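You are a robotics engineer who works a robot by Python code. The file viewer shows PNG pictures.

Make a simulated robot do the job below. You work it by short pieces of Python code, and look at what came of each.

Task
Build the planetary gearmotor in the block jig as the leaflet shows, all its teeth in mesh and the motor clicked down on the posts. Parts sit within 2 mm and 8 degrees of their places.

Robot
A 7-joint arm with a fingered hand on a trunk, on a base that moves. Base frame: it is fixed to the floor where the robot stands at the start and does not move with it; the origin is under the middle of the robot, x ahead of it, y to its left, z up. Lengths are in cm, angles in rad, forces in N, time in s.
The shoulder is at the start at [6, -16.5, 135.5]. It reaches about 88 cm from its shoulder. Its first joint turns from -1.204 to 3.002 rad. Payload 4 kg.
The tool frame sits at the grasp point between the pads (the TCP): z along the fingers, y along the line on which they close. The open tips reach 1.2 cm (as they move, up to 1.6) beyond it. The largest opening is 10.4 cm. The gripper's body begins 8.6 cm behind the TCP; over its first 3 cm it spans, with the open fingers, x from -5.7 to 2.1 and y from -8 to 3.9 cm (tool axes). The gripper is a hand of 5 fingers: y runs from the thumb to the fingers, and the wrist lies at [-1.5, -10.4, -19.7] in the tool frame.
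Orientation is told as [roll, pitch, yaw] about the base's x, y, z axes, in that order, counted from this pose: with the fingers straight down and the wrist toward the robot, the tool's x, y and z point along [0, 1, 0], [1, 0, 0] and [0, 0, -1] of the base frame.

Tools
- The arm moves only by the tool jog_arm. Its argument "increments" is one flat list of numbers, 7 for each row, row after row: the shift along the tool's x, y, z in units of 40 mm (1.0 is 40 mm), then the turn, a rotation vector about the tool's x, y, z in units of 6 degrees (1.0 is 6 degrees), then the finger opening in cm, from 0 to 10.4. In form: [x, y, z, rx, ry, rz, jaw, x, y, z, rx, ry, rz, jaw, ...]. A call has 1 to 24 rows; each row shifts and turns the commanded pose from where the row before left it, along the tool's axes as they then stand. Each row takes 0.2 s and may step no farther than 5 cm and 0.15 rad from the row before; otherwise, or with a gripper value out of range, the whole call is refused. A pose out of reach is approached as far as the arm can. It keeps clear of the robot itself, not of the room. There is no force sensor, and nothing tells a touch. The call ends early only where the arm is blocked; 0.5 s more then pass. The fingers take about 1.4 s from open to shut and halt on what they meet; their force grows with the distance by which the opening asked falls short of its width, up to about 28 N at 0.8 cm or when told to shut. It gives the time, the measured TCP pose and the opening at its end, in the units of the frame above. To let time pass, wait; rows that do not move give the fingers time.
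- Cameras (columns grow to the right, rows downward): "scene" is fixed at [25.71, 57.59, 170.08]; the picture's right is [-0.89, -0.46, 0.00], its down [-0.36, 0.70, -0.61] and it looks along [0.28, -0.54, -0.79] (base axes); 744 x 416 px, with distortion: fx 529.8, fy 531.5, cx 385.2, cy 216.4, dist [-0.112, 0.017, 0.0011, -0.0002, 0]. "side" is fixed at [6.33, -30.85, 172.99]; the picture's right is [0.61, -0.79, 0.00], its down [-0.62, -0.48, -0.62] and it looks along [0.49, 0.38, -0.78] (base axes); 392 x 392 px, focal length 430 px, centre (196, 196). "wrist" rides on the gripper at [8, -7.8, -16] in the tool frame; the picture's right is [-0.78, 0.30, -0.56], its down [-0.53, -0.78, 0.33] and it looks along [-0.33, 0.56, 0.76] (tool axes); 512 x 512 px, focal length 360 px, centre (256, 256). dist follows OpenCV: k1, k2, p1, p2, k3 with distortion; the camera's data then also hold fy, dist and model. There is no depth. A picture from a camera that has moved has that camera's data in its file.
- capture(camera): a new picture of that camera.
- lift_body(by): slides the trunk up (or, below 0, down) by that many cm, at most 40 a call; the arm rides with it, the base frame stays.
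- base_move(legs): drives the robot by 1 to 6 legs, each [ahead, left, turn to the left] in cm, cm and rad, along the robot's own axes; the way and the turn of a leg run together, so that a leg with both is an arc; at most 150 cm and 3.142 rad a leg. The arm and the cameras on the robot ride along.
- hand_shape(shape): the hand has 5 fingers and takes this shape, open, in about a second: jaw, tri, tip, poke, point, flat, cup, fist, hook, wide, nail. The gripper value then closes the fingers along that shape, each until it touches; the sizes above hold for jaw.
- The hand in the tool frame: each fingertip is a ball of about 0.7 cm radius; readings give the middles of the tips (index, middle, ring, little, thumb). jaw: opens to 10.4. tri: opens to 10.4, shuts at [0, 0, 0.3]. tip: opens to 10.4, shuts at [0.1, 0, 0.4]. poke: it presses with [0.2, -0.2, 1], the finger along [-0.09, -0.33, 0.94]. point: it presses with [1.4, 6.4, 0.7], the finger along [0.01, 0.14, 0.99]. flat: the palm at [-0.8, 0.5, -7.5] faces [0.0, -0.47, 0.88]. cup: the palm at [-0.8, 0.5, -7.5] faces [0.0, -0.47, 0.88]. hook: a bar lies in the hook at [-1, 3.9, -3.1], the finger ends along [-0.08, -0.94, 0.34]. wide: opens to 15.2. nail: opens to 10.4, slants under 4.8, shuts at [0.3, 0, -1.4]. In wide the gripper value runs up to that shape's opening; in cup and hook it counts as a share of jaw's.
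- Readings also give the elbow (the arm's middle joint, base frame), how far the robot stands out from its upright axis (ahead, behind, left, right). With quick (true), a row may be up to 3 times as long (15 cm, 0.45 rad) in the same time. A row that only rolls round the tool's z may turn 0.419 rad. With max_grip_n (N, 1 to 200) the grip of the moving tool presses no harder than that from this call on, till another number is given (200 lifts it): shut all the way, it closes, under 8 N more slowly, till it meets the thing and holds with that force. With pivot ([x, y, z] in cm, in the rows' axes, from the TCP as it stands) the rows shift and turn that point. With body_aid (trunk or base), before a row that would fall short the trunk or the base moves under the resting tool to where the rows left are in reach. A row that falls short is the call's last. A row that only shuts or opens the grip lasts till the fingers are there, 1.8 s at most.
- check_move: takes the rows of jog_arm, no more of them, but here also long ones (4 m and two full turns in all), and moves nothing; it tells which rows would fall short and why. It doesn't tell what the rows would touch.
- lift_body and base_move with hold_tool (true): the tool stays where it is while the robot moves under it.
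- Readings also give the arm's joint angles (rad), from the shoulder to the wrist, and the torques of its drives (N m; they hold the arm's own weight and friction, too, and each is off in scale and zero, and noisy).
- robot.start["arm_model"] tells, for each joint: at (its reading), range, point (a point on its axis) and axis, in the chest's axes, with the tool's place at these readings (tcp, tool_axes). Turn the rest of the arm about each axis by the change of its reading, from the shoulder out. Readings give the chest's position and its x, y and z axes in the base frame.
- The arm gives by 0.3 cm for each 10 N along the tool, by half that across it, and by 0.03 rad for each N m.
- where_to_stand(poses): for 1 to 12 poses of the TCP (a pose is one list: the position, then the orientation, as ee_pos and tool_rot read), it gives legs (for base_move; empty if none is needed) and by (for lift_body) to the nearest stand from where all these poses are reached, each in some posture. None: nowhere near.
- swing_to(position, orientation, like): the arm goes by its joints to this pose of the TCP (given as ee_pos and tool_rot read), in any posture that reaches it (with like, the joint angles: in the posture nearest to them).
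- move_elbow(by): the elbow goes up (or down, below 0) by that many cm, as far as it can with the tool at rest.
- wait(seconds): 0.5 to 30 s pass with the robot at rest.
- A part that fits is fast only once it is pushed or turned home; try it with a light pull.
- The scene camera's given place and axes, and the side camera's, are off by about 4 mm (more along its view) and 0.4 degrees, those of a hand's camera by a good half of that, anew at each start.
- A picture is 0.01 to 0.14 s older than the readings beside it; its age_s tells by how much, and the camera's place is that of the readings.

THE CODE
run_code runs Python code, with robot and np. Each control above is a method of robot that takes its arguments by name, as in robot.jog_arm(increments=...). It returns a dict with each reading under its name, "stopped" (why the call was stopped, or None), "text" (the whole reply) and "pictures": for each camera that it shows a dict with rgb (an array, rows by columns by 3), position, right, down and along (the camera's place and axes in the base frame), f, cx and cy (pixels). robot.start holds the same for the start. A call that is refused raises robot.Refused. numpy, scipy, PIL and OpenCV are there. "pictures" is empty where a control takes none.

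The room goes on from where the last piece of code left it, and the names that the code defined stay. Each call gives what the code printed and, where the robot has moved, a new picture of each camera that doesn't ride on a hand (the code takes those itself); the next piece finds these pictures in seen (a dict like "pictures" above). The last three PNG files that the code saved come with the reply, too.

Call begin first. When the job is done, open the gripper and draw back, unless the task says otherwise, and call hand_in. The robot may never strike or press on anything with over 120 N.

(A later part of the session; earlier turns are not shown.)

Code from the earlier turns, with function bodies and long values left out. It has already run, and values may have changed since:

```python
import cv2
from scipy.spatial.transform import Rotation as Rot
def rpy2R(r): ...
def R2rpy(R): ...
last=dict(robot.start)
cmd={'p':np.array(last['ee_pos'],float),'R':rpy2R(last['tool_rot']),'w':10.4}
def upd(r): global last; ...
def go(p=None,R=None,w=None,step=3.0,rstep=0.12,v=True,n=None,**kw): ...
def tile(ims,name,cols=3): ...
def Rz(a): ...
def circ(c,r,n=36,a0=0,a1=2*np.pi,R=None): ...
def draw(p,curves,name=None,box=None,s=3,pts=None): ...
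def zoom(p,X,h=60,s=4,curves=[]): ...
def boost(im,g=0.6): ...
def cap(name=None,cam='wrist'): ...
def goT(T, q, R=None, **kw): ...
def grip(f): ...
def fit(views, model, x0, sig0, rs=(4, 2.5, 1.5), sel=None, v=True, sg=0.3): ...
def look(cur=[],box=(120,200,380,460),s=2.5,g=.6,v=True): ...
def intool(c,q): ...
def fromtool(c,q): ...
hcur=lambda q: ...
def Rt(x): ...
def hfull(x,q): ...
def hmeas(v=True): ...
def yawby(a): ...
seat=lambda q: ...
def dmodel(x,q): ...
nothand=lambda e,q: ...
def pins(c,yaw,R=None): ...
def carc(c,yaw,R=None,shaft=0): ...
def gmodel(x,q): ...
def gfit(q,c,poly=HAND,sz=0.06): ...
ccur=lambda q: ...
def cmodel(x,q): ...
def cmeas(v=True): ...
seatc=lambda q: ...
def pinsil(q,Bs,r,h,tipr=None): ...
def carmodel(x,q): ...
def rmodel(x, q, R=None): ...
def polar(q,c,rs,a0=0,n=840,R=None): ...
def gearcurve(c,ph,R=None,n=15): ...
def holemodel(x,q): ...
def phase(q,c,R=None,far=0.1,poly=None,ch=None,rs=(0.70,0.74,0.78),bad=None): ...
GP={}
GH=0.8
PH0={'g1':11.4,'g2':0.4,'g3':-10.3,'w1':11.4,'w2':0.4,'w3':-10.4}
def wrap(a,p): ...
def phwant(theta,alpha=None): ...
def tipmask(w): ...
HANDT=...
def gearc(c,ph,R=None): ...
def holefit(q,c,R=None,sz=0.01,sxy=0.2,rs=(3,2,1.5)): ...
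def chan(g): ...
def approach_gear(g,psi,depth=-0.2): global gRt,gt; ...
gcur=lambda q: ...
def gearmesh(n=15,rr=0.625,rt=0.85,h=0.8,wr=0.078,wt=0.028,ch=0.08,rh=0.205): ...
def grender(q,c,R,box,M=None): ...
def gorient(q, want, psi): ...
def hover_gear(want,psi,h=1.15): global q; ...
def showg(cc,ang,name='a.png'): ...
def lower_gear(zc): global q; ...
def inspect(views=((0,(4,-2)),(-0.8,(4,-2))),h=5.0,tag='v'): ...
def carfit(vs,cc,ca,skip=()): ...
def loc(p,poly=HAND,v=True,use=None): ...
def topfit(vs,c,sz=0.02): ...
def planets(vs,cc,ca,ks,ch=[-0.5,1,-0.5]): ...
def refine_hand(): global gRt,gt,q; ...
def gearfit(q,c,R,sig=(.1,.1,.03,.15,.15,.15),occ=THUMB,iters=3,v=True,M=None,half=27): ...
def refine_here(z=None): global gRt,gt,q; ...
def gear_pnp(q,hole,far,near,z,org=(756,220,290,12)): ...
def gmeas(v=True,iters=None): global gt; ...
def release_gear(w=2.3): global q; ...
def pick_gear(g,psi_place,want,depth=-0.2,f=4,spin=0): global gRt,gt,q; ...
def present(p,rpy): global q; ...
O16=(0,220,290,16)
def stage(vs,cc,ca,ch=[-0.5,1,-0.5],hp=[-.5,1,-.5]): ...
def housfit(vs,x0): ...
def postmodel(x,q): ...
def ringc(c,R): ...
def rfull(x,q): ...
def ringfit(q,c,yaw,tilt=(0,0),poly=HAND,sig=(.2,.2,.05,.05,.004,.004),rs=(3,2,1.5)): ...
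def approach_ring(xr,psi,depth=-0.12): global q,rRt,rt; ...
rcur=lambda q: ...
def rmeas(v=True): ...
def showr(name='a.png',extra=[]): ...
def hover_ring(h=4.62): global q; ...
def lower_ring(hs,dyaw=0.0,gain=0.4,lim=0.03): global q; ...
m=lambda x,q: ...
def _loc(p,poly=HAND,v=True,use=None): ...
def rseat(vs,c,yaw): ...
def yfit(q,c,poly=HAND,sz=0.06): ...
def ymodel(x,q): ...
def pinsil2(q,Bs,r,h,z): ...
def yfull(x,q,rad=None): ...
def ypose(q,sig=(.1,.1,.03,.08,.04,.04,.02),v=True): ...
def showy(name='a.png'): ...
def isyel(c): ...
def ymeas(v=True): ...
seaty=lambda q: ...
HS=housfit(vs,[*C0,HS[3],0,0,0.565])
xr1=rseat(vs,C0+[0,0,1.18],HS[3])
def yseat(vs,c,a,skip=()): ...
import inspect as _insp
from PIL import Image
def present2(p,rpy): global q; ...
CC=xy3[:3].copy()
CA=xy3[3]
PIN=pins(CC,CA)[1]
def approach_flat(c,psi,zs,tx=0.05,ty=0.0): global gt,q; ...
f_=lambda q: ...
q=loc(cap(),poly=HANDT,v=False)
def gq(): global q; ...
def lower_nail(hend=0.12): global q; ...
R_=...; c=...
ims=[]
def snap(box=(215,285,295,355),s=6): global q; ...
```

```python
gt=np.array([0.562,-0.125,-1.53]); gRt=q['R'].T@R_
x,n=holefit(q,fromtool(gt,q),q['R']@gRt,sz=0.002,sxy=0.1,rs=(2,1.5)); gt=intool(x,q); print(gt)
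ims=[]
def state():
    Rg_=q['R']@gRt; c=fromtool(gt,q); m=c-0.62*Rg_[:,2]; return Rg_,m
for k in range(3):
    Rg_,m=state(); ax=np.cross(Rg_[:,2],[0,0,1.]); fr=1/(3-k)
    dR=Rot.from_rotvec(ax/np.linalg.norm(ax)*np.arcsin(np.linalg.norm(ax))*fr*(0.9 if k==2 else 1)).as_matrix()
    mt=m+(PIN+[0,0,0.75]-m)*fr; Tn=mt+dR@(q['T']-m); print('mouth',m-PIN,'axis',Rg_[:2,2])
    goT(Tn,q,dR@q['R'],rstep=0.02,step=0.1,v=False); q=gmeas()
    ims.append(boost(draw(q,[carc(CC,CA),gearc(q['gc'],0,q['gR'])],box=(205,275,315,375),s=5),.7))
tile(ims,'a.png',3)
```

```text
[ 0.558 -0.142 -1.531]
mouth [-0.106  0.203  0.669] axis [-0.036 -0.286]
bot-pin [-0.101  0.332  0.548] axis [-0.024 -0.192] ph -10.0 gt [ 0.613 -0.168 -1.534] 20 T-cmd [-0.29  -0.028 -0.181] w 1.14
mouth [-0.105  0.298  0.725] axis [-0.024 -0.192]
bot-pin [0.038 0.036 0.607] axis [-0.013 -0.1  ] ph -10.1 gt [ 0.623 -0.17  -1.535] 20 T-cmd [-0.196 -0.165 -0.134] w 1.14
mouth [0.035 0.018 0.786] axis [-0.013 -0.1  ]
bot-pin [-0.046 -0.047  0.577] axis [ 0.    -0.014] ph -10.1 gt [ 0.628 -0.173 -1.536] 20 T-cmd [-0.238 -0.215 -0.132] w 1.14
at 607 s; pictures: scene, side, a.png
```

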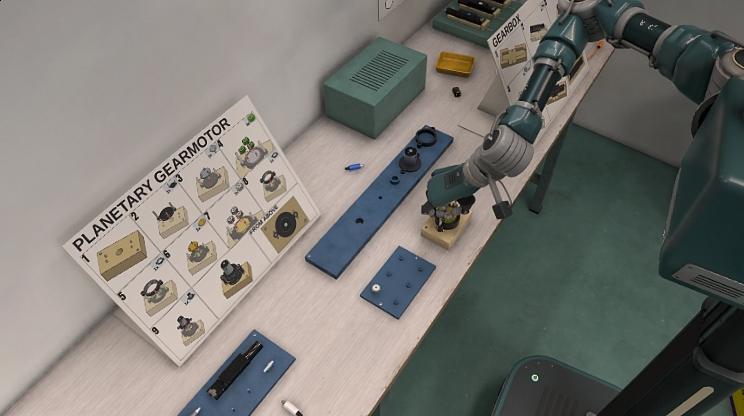

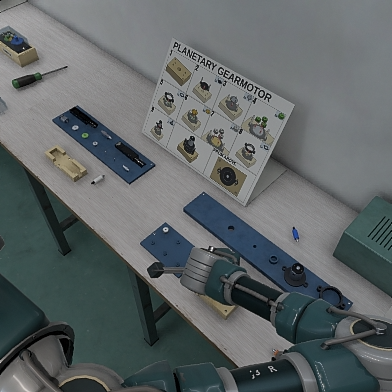

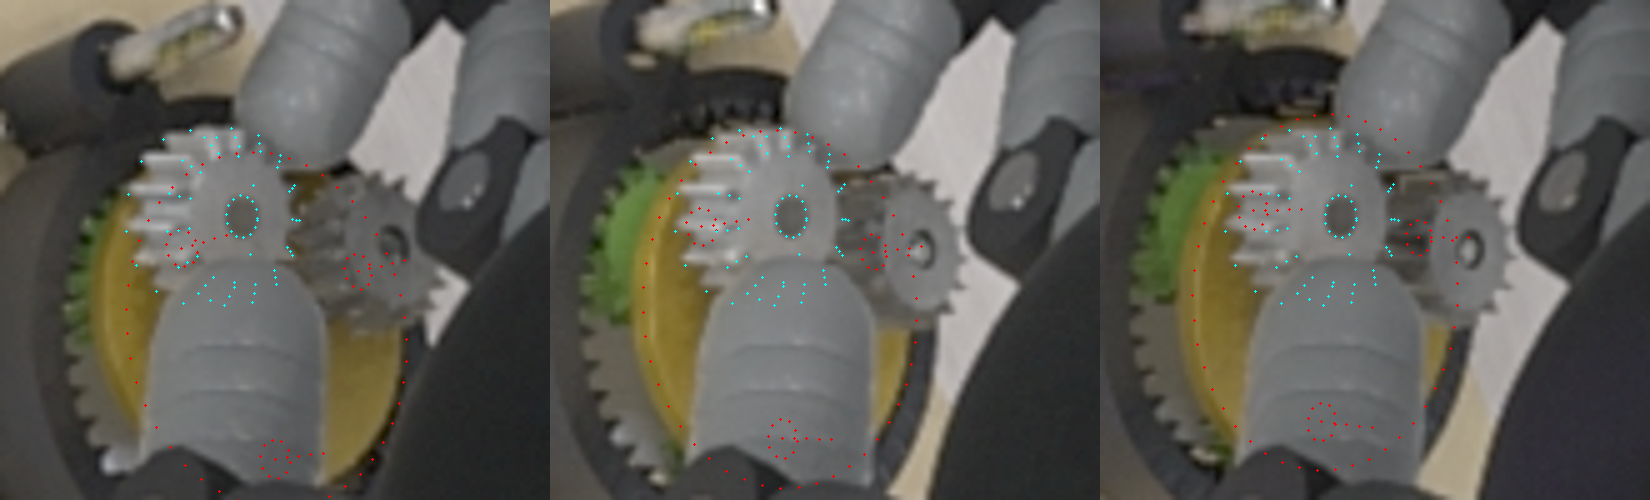

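```python
ims=[]
for k in range(2):
    e=PIN-q['bot']; go(cmd['p']+[0.5*e[0],0.5*e[1],-0.1],v=False); g0=gt.copy(); q=gmeas()
    ims.append(boost(draw(q,[carc(CC,CA),gearc(q['gc'],0,q['gR'])],box=(205,275,315,375),s=7),.7))
    if np.linalg.norm(gt-g0)>0.04: break
tile(ims,'a.png',2)
```

```text
bot-pin [-0.002  0.001  0.523] axis [-0.002 -0.006] ph -10.1 gt [ 0.628 -0.174 -1.536] 20 T-cmd [-0.215 -0.195 -0.078] w 1.14
bot-pin [0.012 0.011 0.511] axis [-0.002 -0.006] ph -10.1 gt [ 0.628 -0.173 -1.536] 20 T-cmd [-0.202 -0.185  0.01 ] w 1.14
at 608 s; pictures: scene, side, a.png
```

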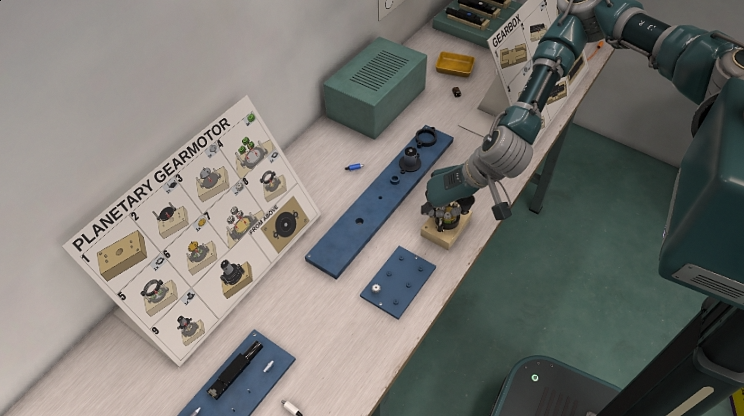

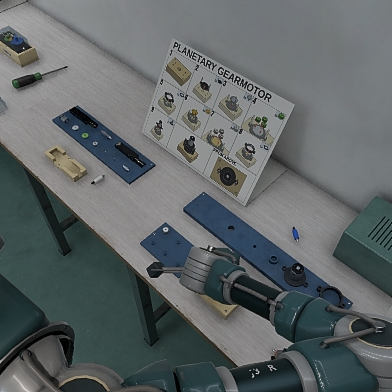

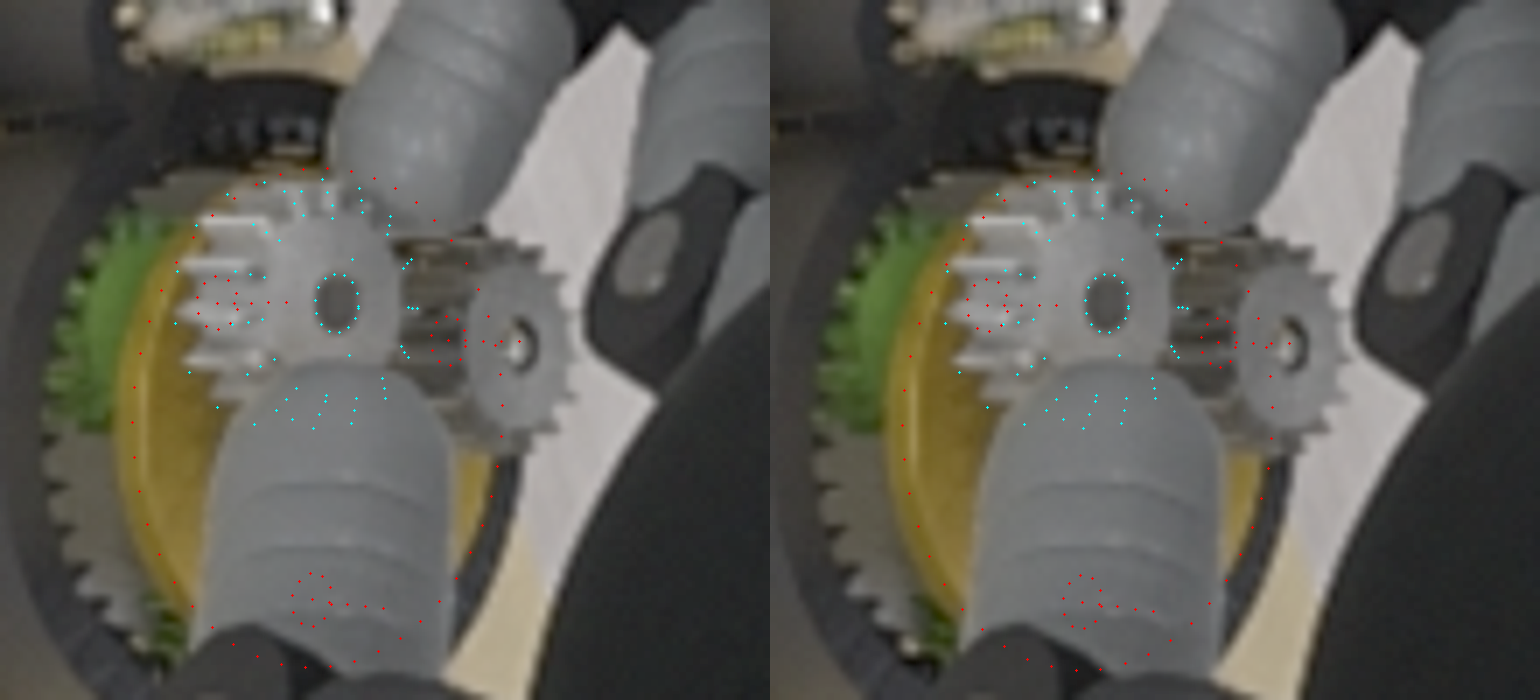

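```python
go(cmd['p']+[0,0,0.13],v=False); q=gmeas()
a=release_gear(w=2.2); go(R=[0,0,0.3],v=False); vs=inspect(h=5.5)
x,ob=yseat(vs,CC,CA,skip=(0,1)); xy4=x
ph=planets(vs,x[:3],x[3],[0,1],ch=[0,0,1])
tile([a]+[boost(zoom(v,CC,h=63,s=4,curves=[carc(x[:3],x[3])]+[gearc(pins(x[:3],x[3])[k]+[0,0,GH],np.radians(ph[k])) for k in (0,1)]),.8) for v in vs],'a.png',3)
```

```text
bot-pin [0.005 0.005 0.503] axis [-0.002 -0.006] ph -10.1 gt [ 0.628 -0.174 -1.536] 20 T-cmd [-0.209 -0.19  -0.128] w 1.14
2.11 [[0.35, 1.77, -1.42], [-0.93, -0.41, -4.72], [-2.53, -0.75, -5.59], [-3.55, -0.86, -6.2], [0.32, -1.86, -1.53]]
fit [45.061 -8.043 84.958 -0.205  0.017  0.015  1.852] n 123 med 0.11 sd [0.006 0.007 0.021 0.008 0.01  0.011 0.004]
planet 0 off -0.02 0.06 phase 9.7 [9.3, 10.2] want 4.6 amp 100.2
planet 1 off -0.06 0.02 phase -10.2 [-10.6, -9.8] want 4.6 amp 85.2
at 617 s; pictures: scene, side, a.png
```

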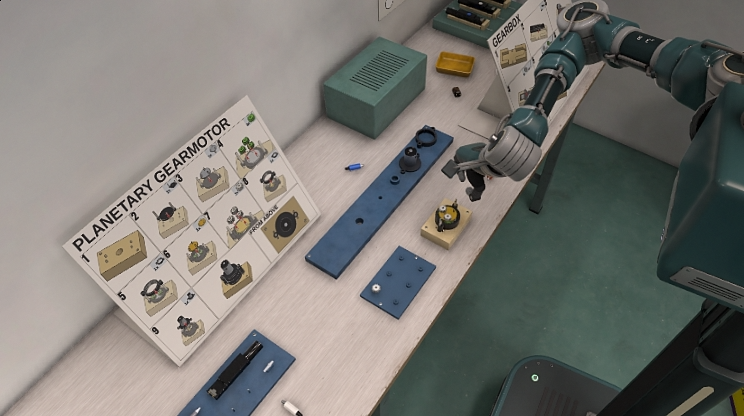

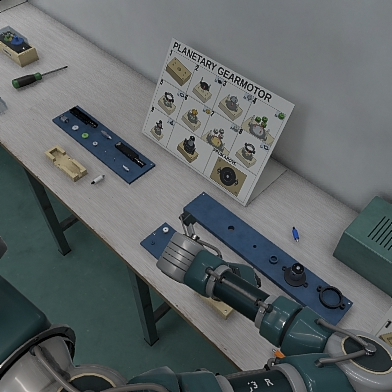

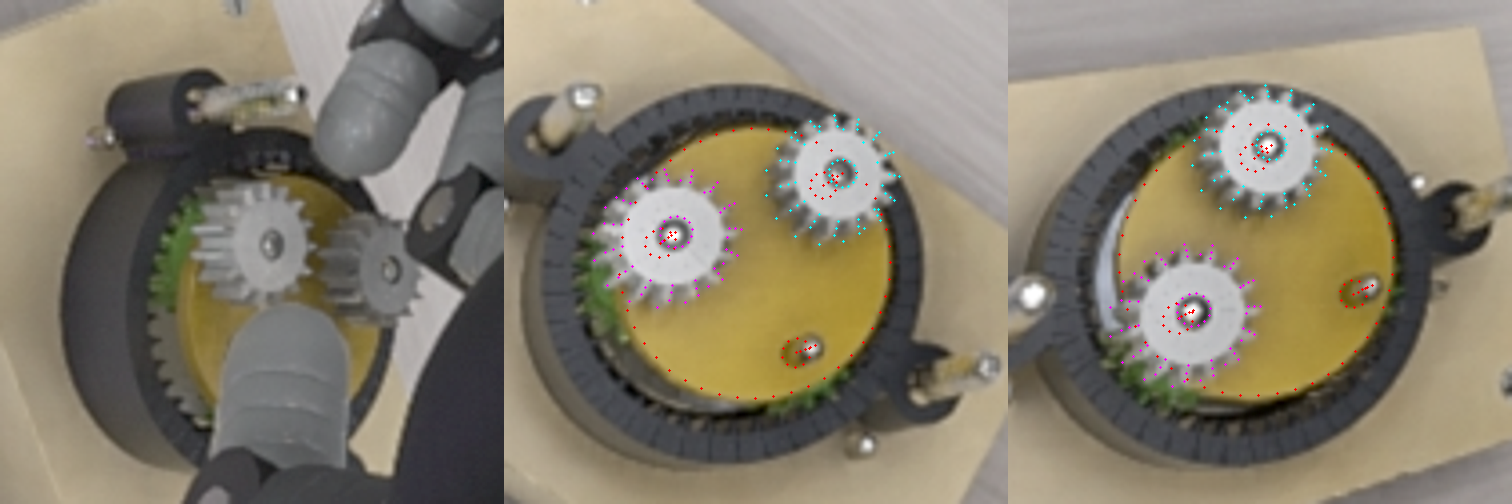

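```python
go([48.5,3,90],[0,0,-0.4],v=False)
r=robot.hand_shape(shape='tip'); upd(r); cmd['w']=10.4; go(w=2.9,v=False)
exec(_insp.getsource(approach_gear).replace("tgt=np.array([0,0.0,depth])","tgt=np.array([0.04,0.0,depth])").replace("abs(e[0])<0.04","abs(e[0])<0.03").replace("range(7)","range(10)"))
CC=xy4[:3].copy(); CC[2]=84.975; CA=xy4[3]; PIN=pins(CC,CA)[2]; want=6.0
psi_pick=-33-wrap(want-PH0['w1']-4,24); print(psi_pick)
q=approach_gear('w1',np.radians(psi_pick),-0.13)
f_=lambda q:boost(draw(q,[gearc(fromtool(gt,q),0,q['R']@gRt)],box=(200,270,290,370),s=5),.9)
ims=[f_(q)]
go(w=2.0,v=False,max_grip_n=3); upd(robot.wait(seconds=0.5)); q=loc(cap(),poly=HANDT,v=False); ims.append(f_(q)); x,n=holefit(q,GP['w1'][:3]); print(intool(x,q),last['fingertips'])
tile(ims,'a.png',3)
```

```text
-23.6
err [ 0.102 -0.033  0.151] seen [-0.005  0.039  0.   ] 20 [-0.001 -0.001 -0.412]
err [ 0.036 -0.061  0.019] seen [-0.006  0.045 -0.   ] 20 [-0.001 -0.002 -0.412]
err [-0.014  0.058 -0.02 ] seen [-0.01   0.034  0.   ] 20 [-0.    -0.001 -0.412]
[ 0.009  0.017 -0.152] [[0.05, 1.62, 0.44], [-0.76, -0.44, -4.75], [-2.54, -0.6, -5.61], [-3.63, -0.78, -6.21], [0.02, -1.81, 0.28]]
at 629 s; pictures: scene, side, a.png
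```

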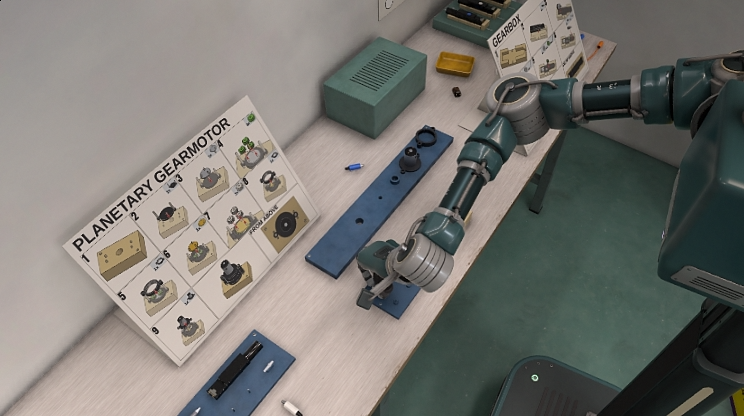

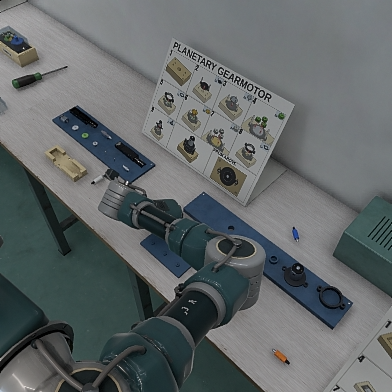

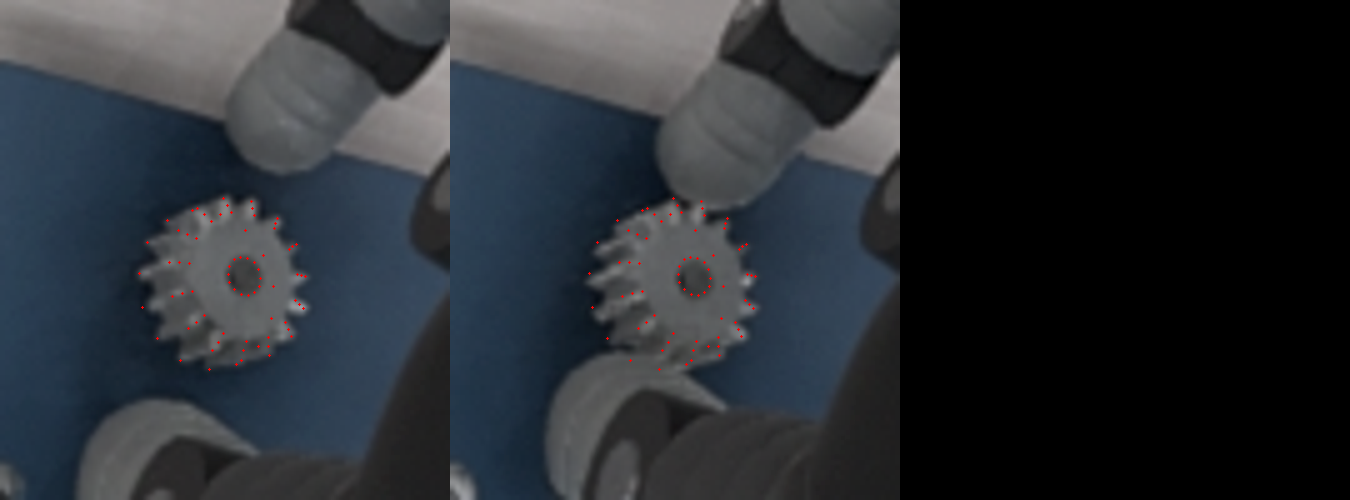

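```python
gt=intool(x,q); grip(3); upd(robot.wait(seconds=0.5)); gt=gq(); ims=[f_(q)]
if last['width']>1.1:
    go(cmd['p']+[0,0,0.6],step=0.2,v=False); upd(robot.wait(seconds=0.5)); gt=gq(); ims.append(f_(q))
    if last['width']>1.1:
        go(cmd['p']+[0,0,1.5],step=0.5,v=False); gt=gq(); ims.append(f_(q))
        present2([46.2,8.8,85.0],R2rpy(cmd['R']))
tile(ims,'a.png',3)
```

```text
grip 3 w 1.18 [[0.14, 1.28, 0.4], [-0.78, -0.3, -5.16], [-2.53, -0.65, -5.97], [-3.58, -0.68, -6.66], [0.01, -1.57, 0.4]] None
hole [-0.029  0.037 -0.153] 20 1.17 [0.14, 1.28, 0.4] [0.01, -1.57, 0.4] [-0.417  0.008 -0.209]
hole [-0.048  0.01  -0.153] 20 1.16 [0.14, 1.28, 0.4] [0.01, -1.57, 0.4] [-0.325  0.016 -0.222]
hole [-0.024  0.004 -0.153] 20 1.17 [0.14, 1.28, 0.4] [0.01, -1.57, 0.4] [-0.34   0.009 -0.129]
1.17 [[0.14, 1.28, 0.4], [-0.75, -0.35, -5.23], [-2.5, -0.52, -6.05], [-3.58, -0.68, -6.66], [0.01, -1.57, 0.4]] [-0.024  0.004 -0.153]
at 635 s; pictures: scene, side, b.png, a.png
```

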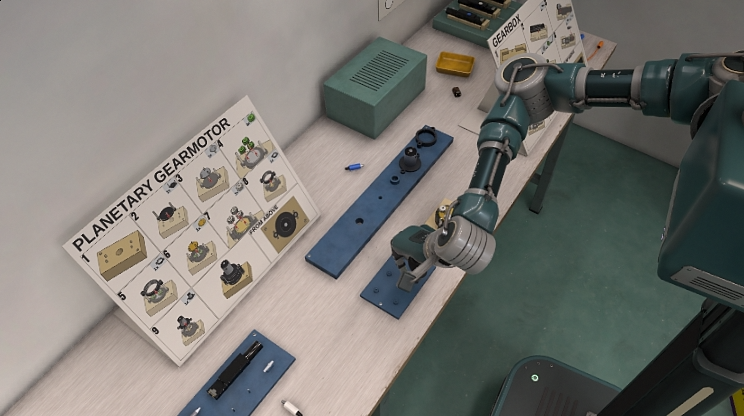

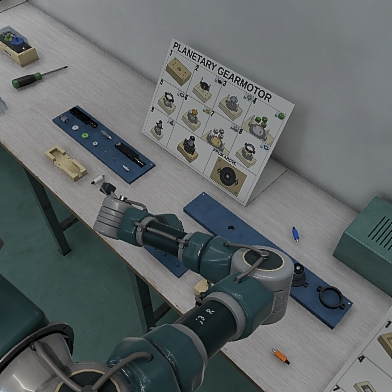

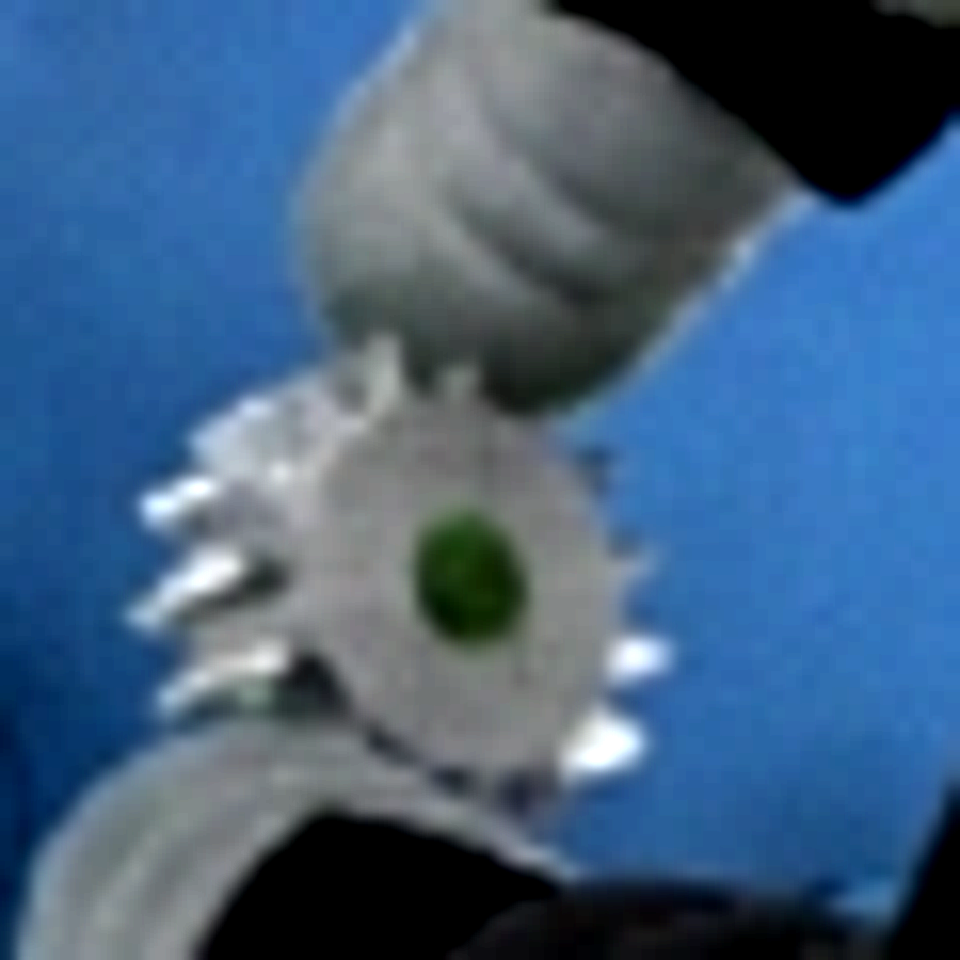

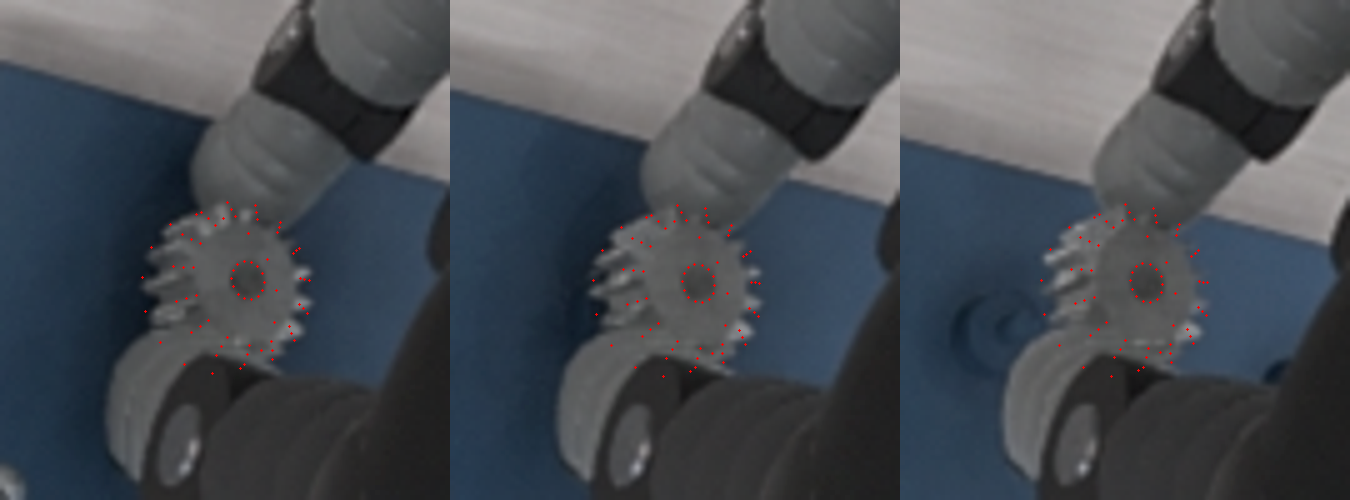

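```python
t_,R_=gear_pnp(q,(470,579),[(612,462),(660,556),(674,655),(646,745),(466,364),(385,333)],[(126,620),(139,515),(158,708),(190,446)],gt[2],O16)
gt=t_; gRt=q['R'].T@R_
Image.fromarray(boost(draw(q,[gearc(fromtool(gt,q),0,R_)],box=(220,290,280,350),s=12),.8)).save('b.png')
for w_ in (3,6,9): print(np.degrees(R2rpy(gorient(q,w_,-33))))
```

```text
pnp [-0.015  0.031  0.018  0.119  0.284  0.844] axis [ 0.118 -0.018] phase -7.7 cost 15.51496969817978
[  1.761  -6.782 -37.031]
[  1.761  -6.782 -34.031]
[  1.761  -6.782 -31.031]
at 635 s; pictures: b.png
```

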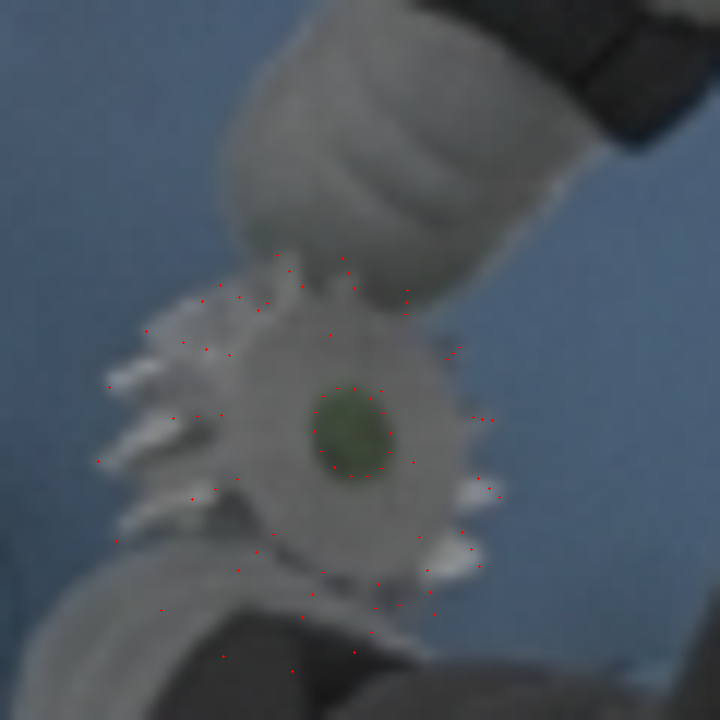

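```python
want=6.0; hover_gear(want,-33); showg(CC,CA)
```

```text
rpy deg [  1.761  -6.782 -34.031]
bot-pin [-0.222  0.046  2.405] axis [-0.003  0.003] ph 5.7 gt [-0.017  0.017 -0.154] 20 T-cmd [-0.311  0.011 -0.146] w 1.17
rpy deg [  1.761  -6.782 -34.031]
bot-pin [-0.057 -0.015  1.201] axis [-0.001  0.002] ph 6.2 gt [-0.02   0.013 -0.155] 20 T-cmd [-0.363 -0.002 -0.095] w 1.17
bot-pin [-0.079 -0.02   1.21 ] axis [-0.001  0.002] ph 6.2 gt [-0.02   0.011 -0.155] 20 T-cmd [-0.426 -0.02  -0.048] w 1.17
bot-pin [-0.022 -0.038  1.159] axis [-0.001  0.002] ph 6.2 gt [-0.02   0.012 -0.155] 20 T-cmd [-0.429 -0.052 -0.053] w 1.17
at 641 s; pictures: scene, side, a.png
```

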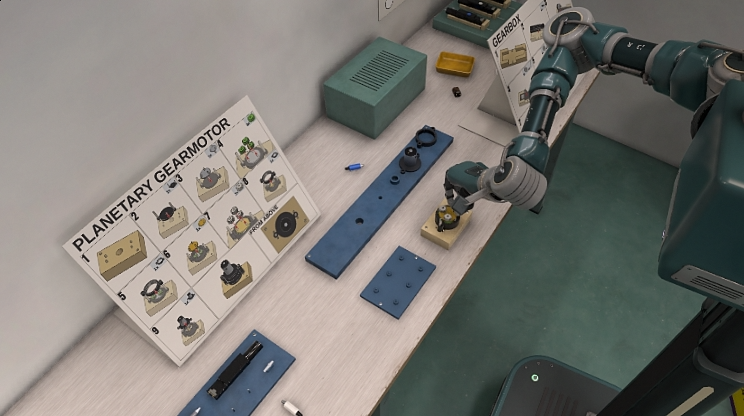

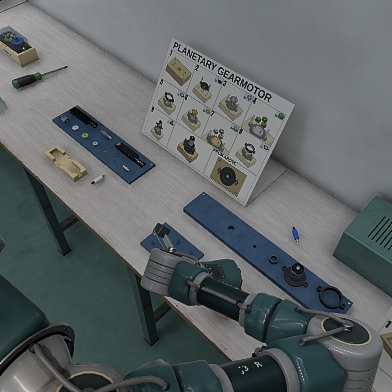

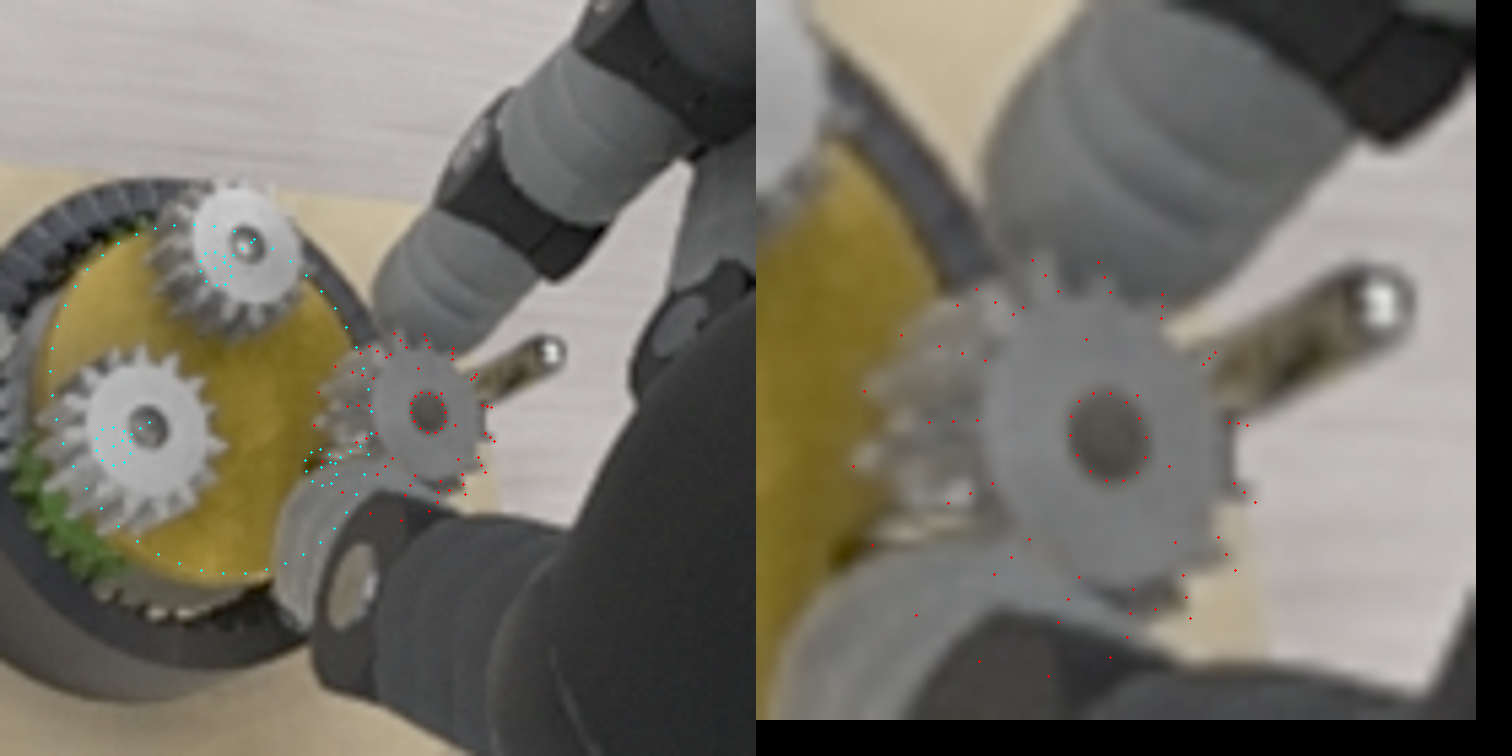

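```python
def pin2(q):
    cs=[]
    for k in (0,1):
        c=pins(CC,CA)[k]+[0,0,GH]; m=lambda x,q:(*circ(x[:3],x[3],20),np.ones(3)/1.7,np.ones(20,bool))
        x,ob=fit([q],m,[*c,0.215],[.1,.1,.002,.02],rs=(2,1.5,1.2),v=False); cs.append(x[:3]); print(k,x[:3]-c,len(ob[0][0]))
    p2=cs[0]+Rz(np.pi/3)@(cs[1]-cs[0]); p2[2]=CC[2]; print('pin2 shift',p2-pins(CC,CA)[2]); return p2
PIN=0.7*pin2(q)+0.3*pins(CC,CA)[2]
for it in range(4):
    e=PIN-q['bot']; e[2]=0
    if np.linalg.norm(e)<0.04: break
    go(cmd['p']+0.7*e,v=False); q=gmeas()
ims=[]
for k in range(8):
    e=PIN-q['bot']; h=-e[2]
    if h<0.47: break
    e[:2]*=0.5 if h>0.7 else 0.3; e[2]=max(0.42-h,-0.17)
    g0=gt.copy(); go(cmd['p']+e,v=False); q=gmeas(); ims.append(cv2.resize(q['im'],(360,360),interpolation=cv2.INTER_AREA))
    if (q['T']-q['cp'])[2]>0.04 or np.linalg.norm(gt-g0)>0.06: print('resistance'); break
tile(ims,'b.png',4); showg(CC,CA); pin2(q)
```

```text
0 [-0.038  0.074 -0.   ] 20
1 [-0.058  0.032 -0.   ] 20
pin2 shift [-0.011  0.036  0.   ]
bot-pin [-0.019 -0.053  1.163] axis [-0.001  0.002] ph 6.2 gt [-0.02   0.012 -0.155] 20 T-cmd [-0.444 -0.086 -0.05 ] w 1.17
bot-pin [0.083 0.075 1.076] axis [-0.002  0.002] ph 6.2 gt [-0.02   0.012 -0.155] 20 T-cmd [-0.356  0.005 -0.137] w 1.17
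bot-pin [0.043 0.014 1.119] axis [-0.003  0.001] ph 6.3 gt [-0.021  0.012 -0.155] 20 T-cmd [-0.338 -0.003 -0.093] w 1.17
bot-pin [ 0.012 -0.023  1.109] axis [-0.002  0.001] ph 6.2 gt [-0.021  0.012 -0.155] 20 T-cmd [-0.339 -0.03  -0.104] w 1.17
bot-pin [-0.054 -0.083  0.952] axis [-0.002  0.001] ph 6.2 gt [-0.02   0.011 -0.155] 20 T-cmd [-0.398 -0.103 -0.09 ] w 1.17
bot-pin [-0.028  0.03   0.73 ] axis [-0.002  0.002] ph 6.2 gt [-0.019  0.014 -0.155] 20 T-cmd [-0.402 -0.031 -0.143] w 1.17
bot-pin [0.022 0.018 0.575] axis [-0.002  0.002] ph 6.2 gt [-0.017  0.017 -0.155] 20 T-cmd [-0.369 -0.028 -0.128] w 1.16
bot-pin [-0.022 -0.037  0.409] axis [-0.002  0.002] ph 6.2 gt [-0.022  0.012 -0.155] 20 T-cmd [-0.401 -0.076 -0.138] w 1.16
0 [ 0.002  0.092 -0.   ] 20
1 [-0.047  0.023 -0.   ] 20
pin2 shift [0.037 0.015 0.   ]
at 645 s; pictures: scene, side, b.png, a.png
```

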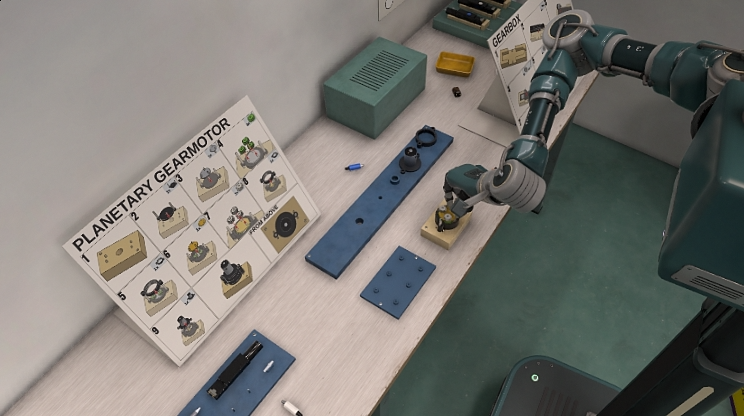

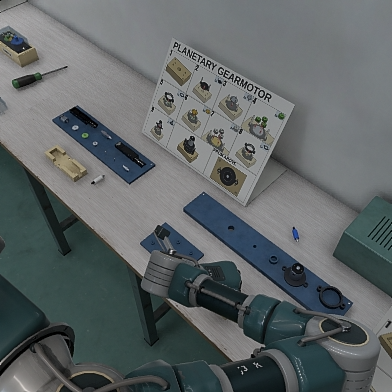

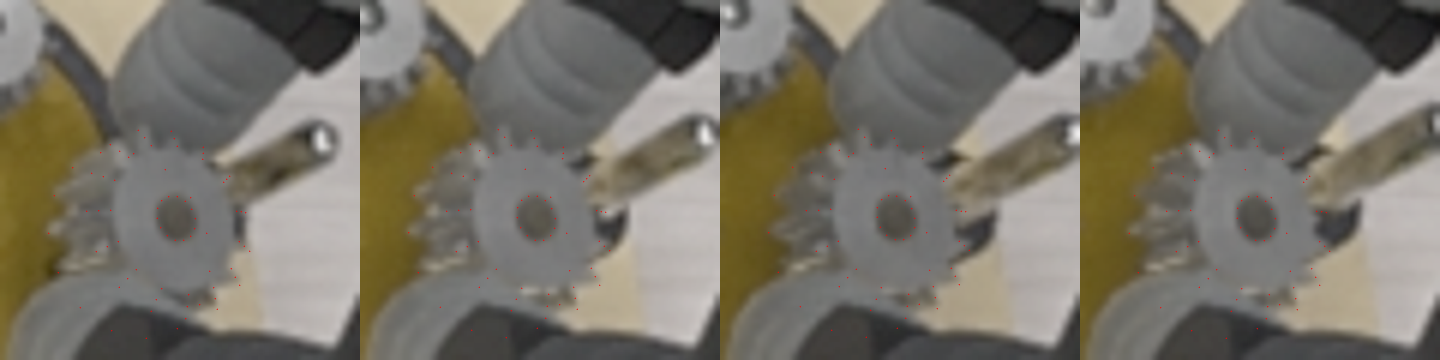

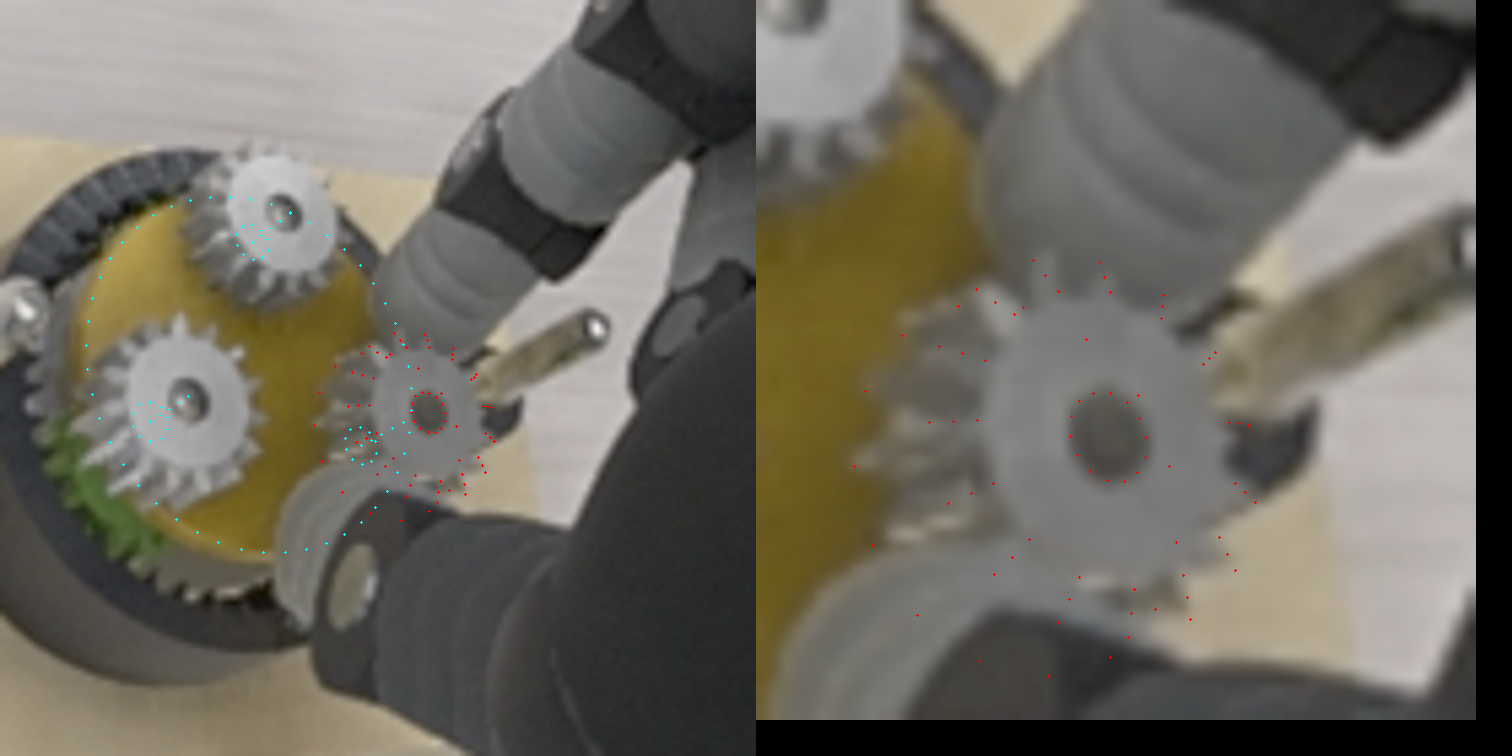

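```python
a=release_gear(w=2.2); go(R=[0,0,-0.3],v=False); vs=inspect(h=5.5,views=((-0.8,(4,-2)),(0,(4,-2)),(0.6,(4,-2))))
cs2,CA2,phs2=stage(vs,CC,CA,ch=[0,0,1],hp=np.ones(3)/1.7)
tile([boost(zoom(v,CC,h=63,s=4,curves=[gearc(cs2[k],np.radians(phs2[k])) for k in range(3)]),.8) for v in vs],'a.png',3)
```

```text
2.05 [[-0.03, 1.81, 0.44], [-0.91, -0.43, -4.84], [-2.46, -0.75, -5.6], [-3.76, -0.74, -6.18], [0.04, -1.89, 0.33]]
centres [[46.41  -8.252 85.714]
 [44.588 -6.777 85.721]
 [44.226 -9.082 85.726]] ctr [45.074 -8.037 85.721] radii [1.352 1.351 1.346] angle -0.158 phases [-11.6  -8.1   8.4] want -0.3
at 655 s; pictures: scene, side, a.png
```

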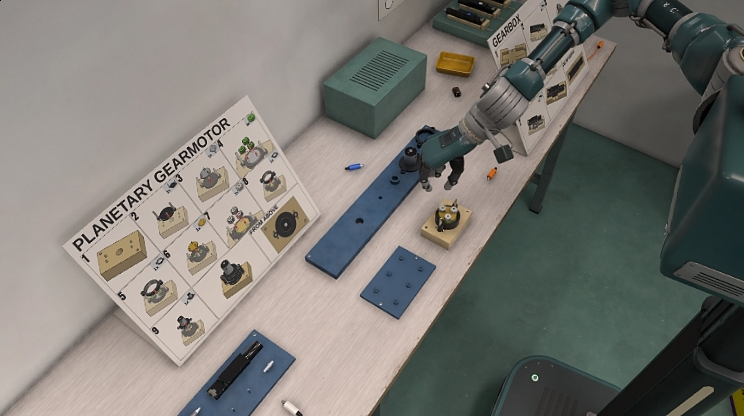

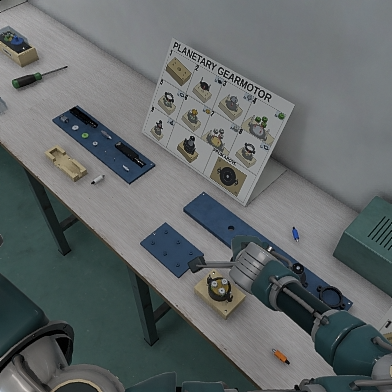

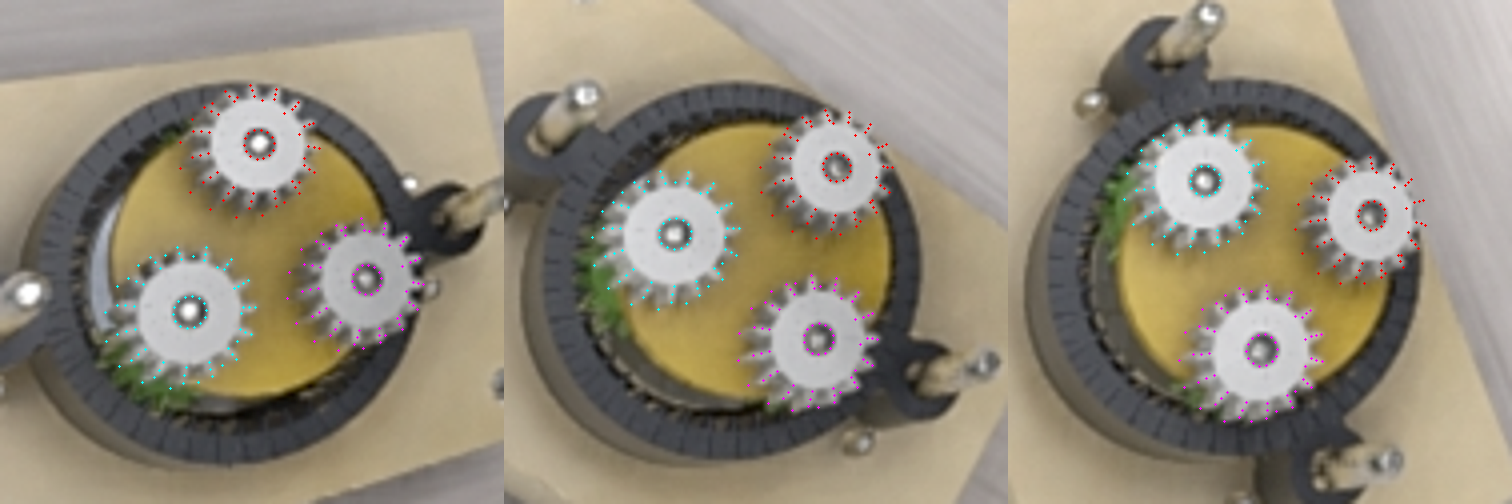

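```python
CC=np.array([45.074,-8.037,84.96]); CA=CA2; ZW=85.72
def holes(q,cs,ks=(0,1,2)):
    out=[]
    for k in ks:
        m=lambda x,q:(*circ(x[:3],x[3],20),np.ones(3)/1.7,np.ones(20,bool))
        x,ob=fit([q],m,[*cs[k],0.215],[.15,.15,.002,.02],rs=(2.5,1.5,1.2),v=False); out.append(x[:3])
    return np.array(out)
th1=CA+2*np.pi/3; tng=np.array([-np.sin(th1),np.cos(th1),0]); psi=th1-np.pi/2; R=rpy2R([0,0,psi])
go([cmd['p'][0],cmd['p'][1],89.5],w=3.6,v=False); upd(robot.wait(seconds=0.5)); it_=np.array(last['fingertips'][0]); print(it_); it_=np.array([0.03,it_[1],0.42])
Fc=cs2[1]-1.8*tng; Fc[2]=85.65; Tt=Fc-R@it_
go(Tt+[0.2,0,3.3],R,v=False); go(Tt+[0.2,0,1.3],step=0.7,v=False); q=loc(cap(),poly=HANDT,v=False); goT(Tt+[0,0,0.1],q,R,step=0.4,v=False)
ims=[]; csn=cs2.copy()
def rep():
    global q,csn
    q=loc(cap(),poly=HANDT,v=False); h=holes(q,csn,(0,1)); csn[:2]=h
    d=h[1]-h[0]; th=np.arctan2(d[1],d[0])-np.radians(150); F=fromtool(it_,q)
    ph=phase(q,h[1],far=0.5,ch=[0,0,1],poly=HANDT)[0]
    print('finger rel p1: along %.2f z %.2f'%((cs2[1]-F)@tng,F[2]),'shift',h[0]-cs2[0],h[1]-cs2[1],'th %.3f'%th,'ph1 %.1f'%np.degrees(ph),'T-cmd',q['T']-q['cp'])
    ims.append(boost(draw(q,[gearc(cs2[k],np.radians(phs2[k])) for k in range(3)],box=(190,260,320,390),s=4),.7)); return th,F
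th,F=rep(); tile(ims,'a.png',1)
```

```text
[-0.02  2.49  0.6 ]
finger rel p1: along 1.78 z 85.76 shift [-0.013  0.006 -0.   ] [-0.01  -0.003 -0.   ] th -0.155 ph1 -10.6 T-cmd [-0.342 -0.168 -0.173]
at 659 s; pictures: scene, side, a.png
```

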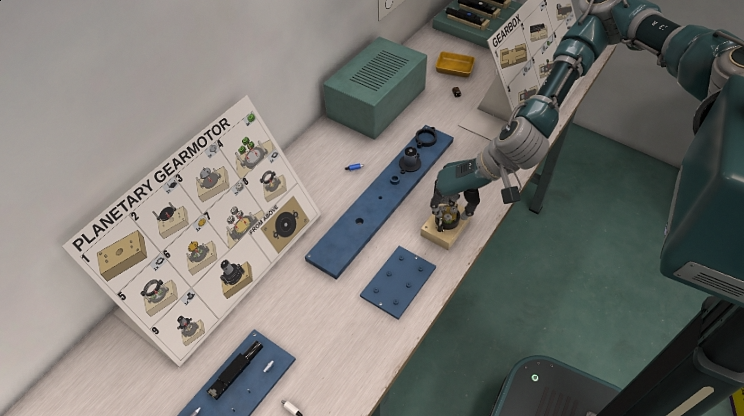

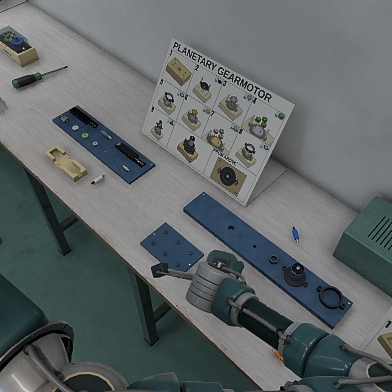

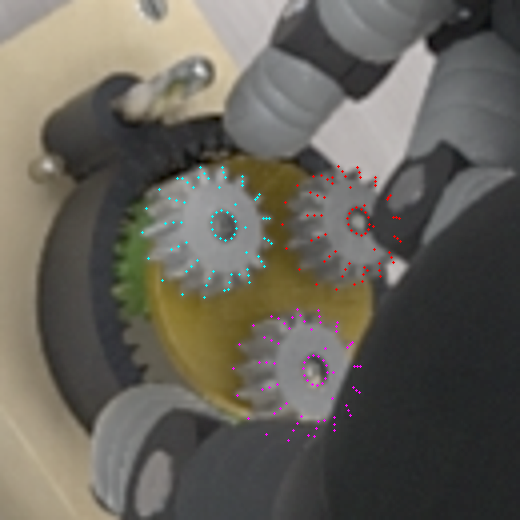

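```python
def rep():
    global q,csn
    q=loc(cap(),poly=HANDT,v=False); h=holes(q,csn); csn[:]=h; ctr=h.mean(0)
    th=np.mean([wrap(np.arctan2(*(c-ctr)[1::-1])-k*2*np.pi/3,2*np.pi) for k,c in enumerate(h)]); F=fromtool(it_,q)
    ph=phase(q,h[1],far=0.5,ch=[0,0,1],poly=HANDT)[0]
    print('along %.2f z %.2f'%((cs2[1]-F)@tng,F[2]),'ctr',ctr[:2]-CC[:2],'p1',(h[1]-cs2[1])[:2],'th %.3f'%th,'ph1 %.1f'%np.degrees(ph),'T-cmd',q['T']-q['cp'])
    ims.append(boost(draw(q,[gearc(cs2[k],np.radians(phs2[k])) for k in range(3)],box=(190,260,320,390),s=4),.7)); return th,F
ims=[]; th0,F=rep(); rad=np.array([np.cos(th1),np.sin(th1),0])
for k in range(12):
    al=(cs2[1]-F)@tng
    go(cmd['p']+tng*(0.15 if al>1.65 else 0.06)+[0,0,0.5*(85.72-F[2])]+0.5*rad*((cs2[1]-F)@rad),v=False); th,F=rep()
    if th-th0>0.06 or np.linalg.norm(csn[1]-cs2[1])>0.25: break
tile([ims[0],ims[-2],ims[-1]],'a.png',3)
```

```text
along 1.79 z 85.76 ctr [-0.02  0.  ] p1 [-0.01  -0.002] th -0.161 ph1 -10.6 T-cmd [-0.341 -0.168 -0.174]
along 1.72 z 85.71 ctr [-0.003 -0.017] p1 [-0.001 -0.006] th -0.170 ph1 -10.0 T-cmd [-0.271 -0.1   -0.208]
along 1.51 z 85.73 ctr [ 0.    -0.023] p1 [-0.013 -0.002] th -0.176 ph1 -10.0 T-cmd [-0.355 -0.07  -0.192]
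along 1.52 z 85.73 ctr [-0.009 -0.023] p1 [-0.008 -0.003] th -0.177 ph1 -10.9 T-cmd [-0.296 -0.015 -0.187]
along 1.36 z 85.79 ctr [-0.025 -0.048] p1 [-0.031 -0.027] th -0.178 ph1 -11.2 T-cmd [-0.383 -0.067 -0.128]
along 1.38 z 85.75 ctr [-0.035 -0.041] p1 [-0.048 -0.018] th -0.176 ph1 11.8 T-cmd [-0.311 -0.042 -0.13 ]
along 1.33 z 85.72 ctr [-0.017 -0.068] p1 [-0.074 -0.045] th -0.169 ph1 10.8 T-cmd [-0.288 -0.058 -0.144]
along 1.24 z 85.76 ctr [-0.049 -0.091] p1 [-0.155 -0.052] th -0.159 ph1 9.1 T-cmd [-0.337 -0.036 -0.105]
along 1.15 z 85.69 ctr [-0.088 -0.086] p1 [-0.26  -0.074] th -0.115 ph1 9.5 T-cmd [-0.349 -0.078 -0.156]
at 664 s; pictures: scene, side, a.png
```

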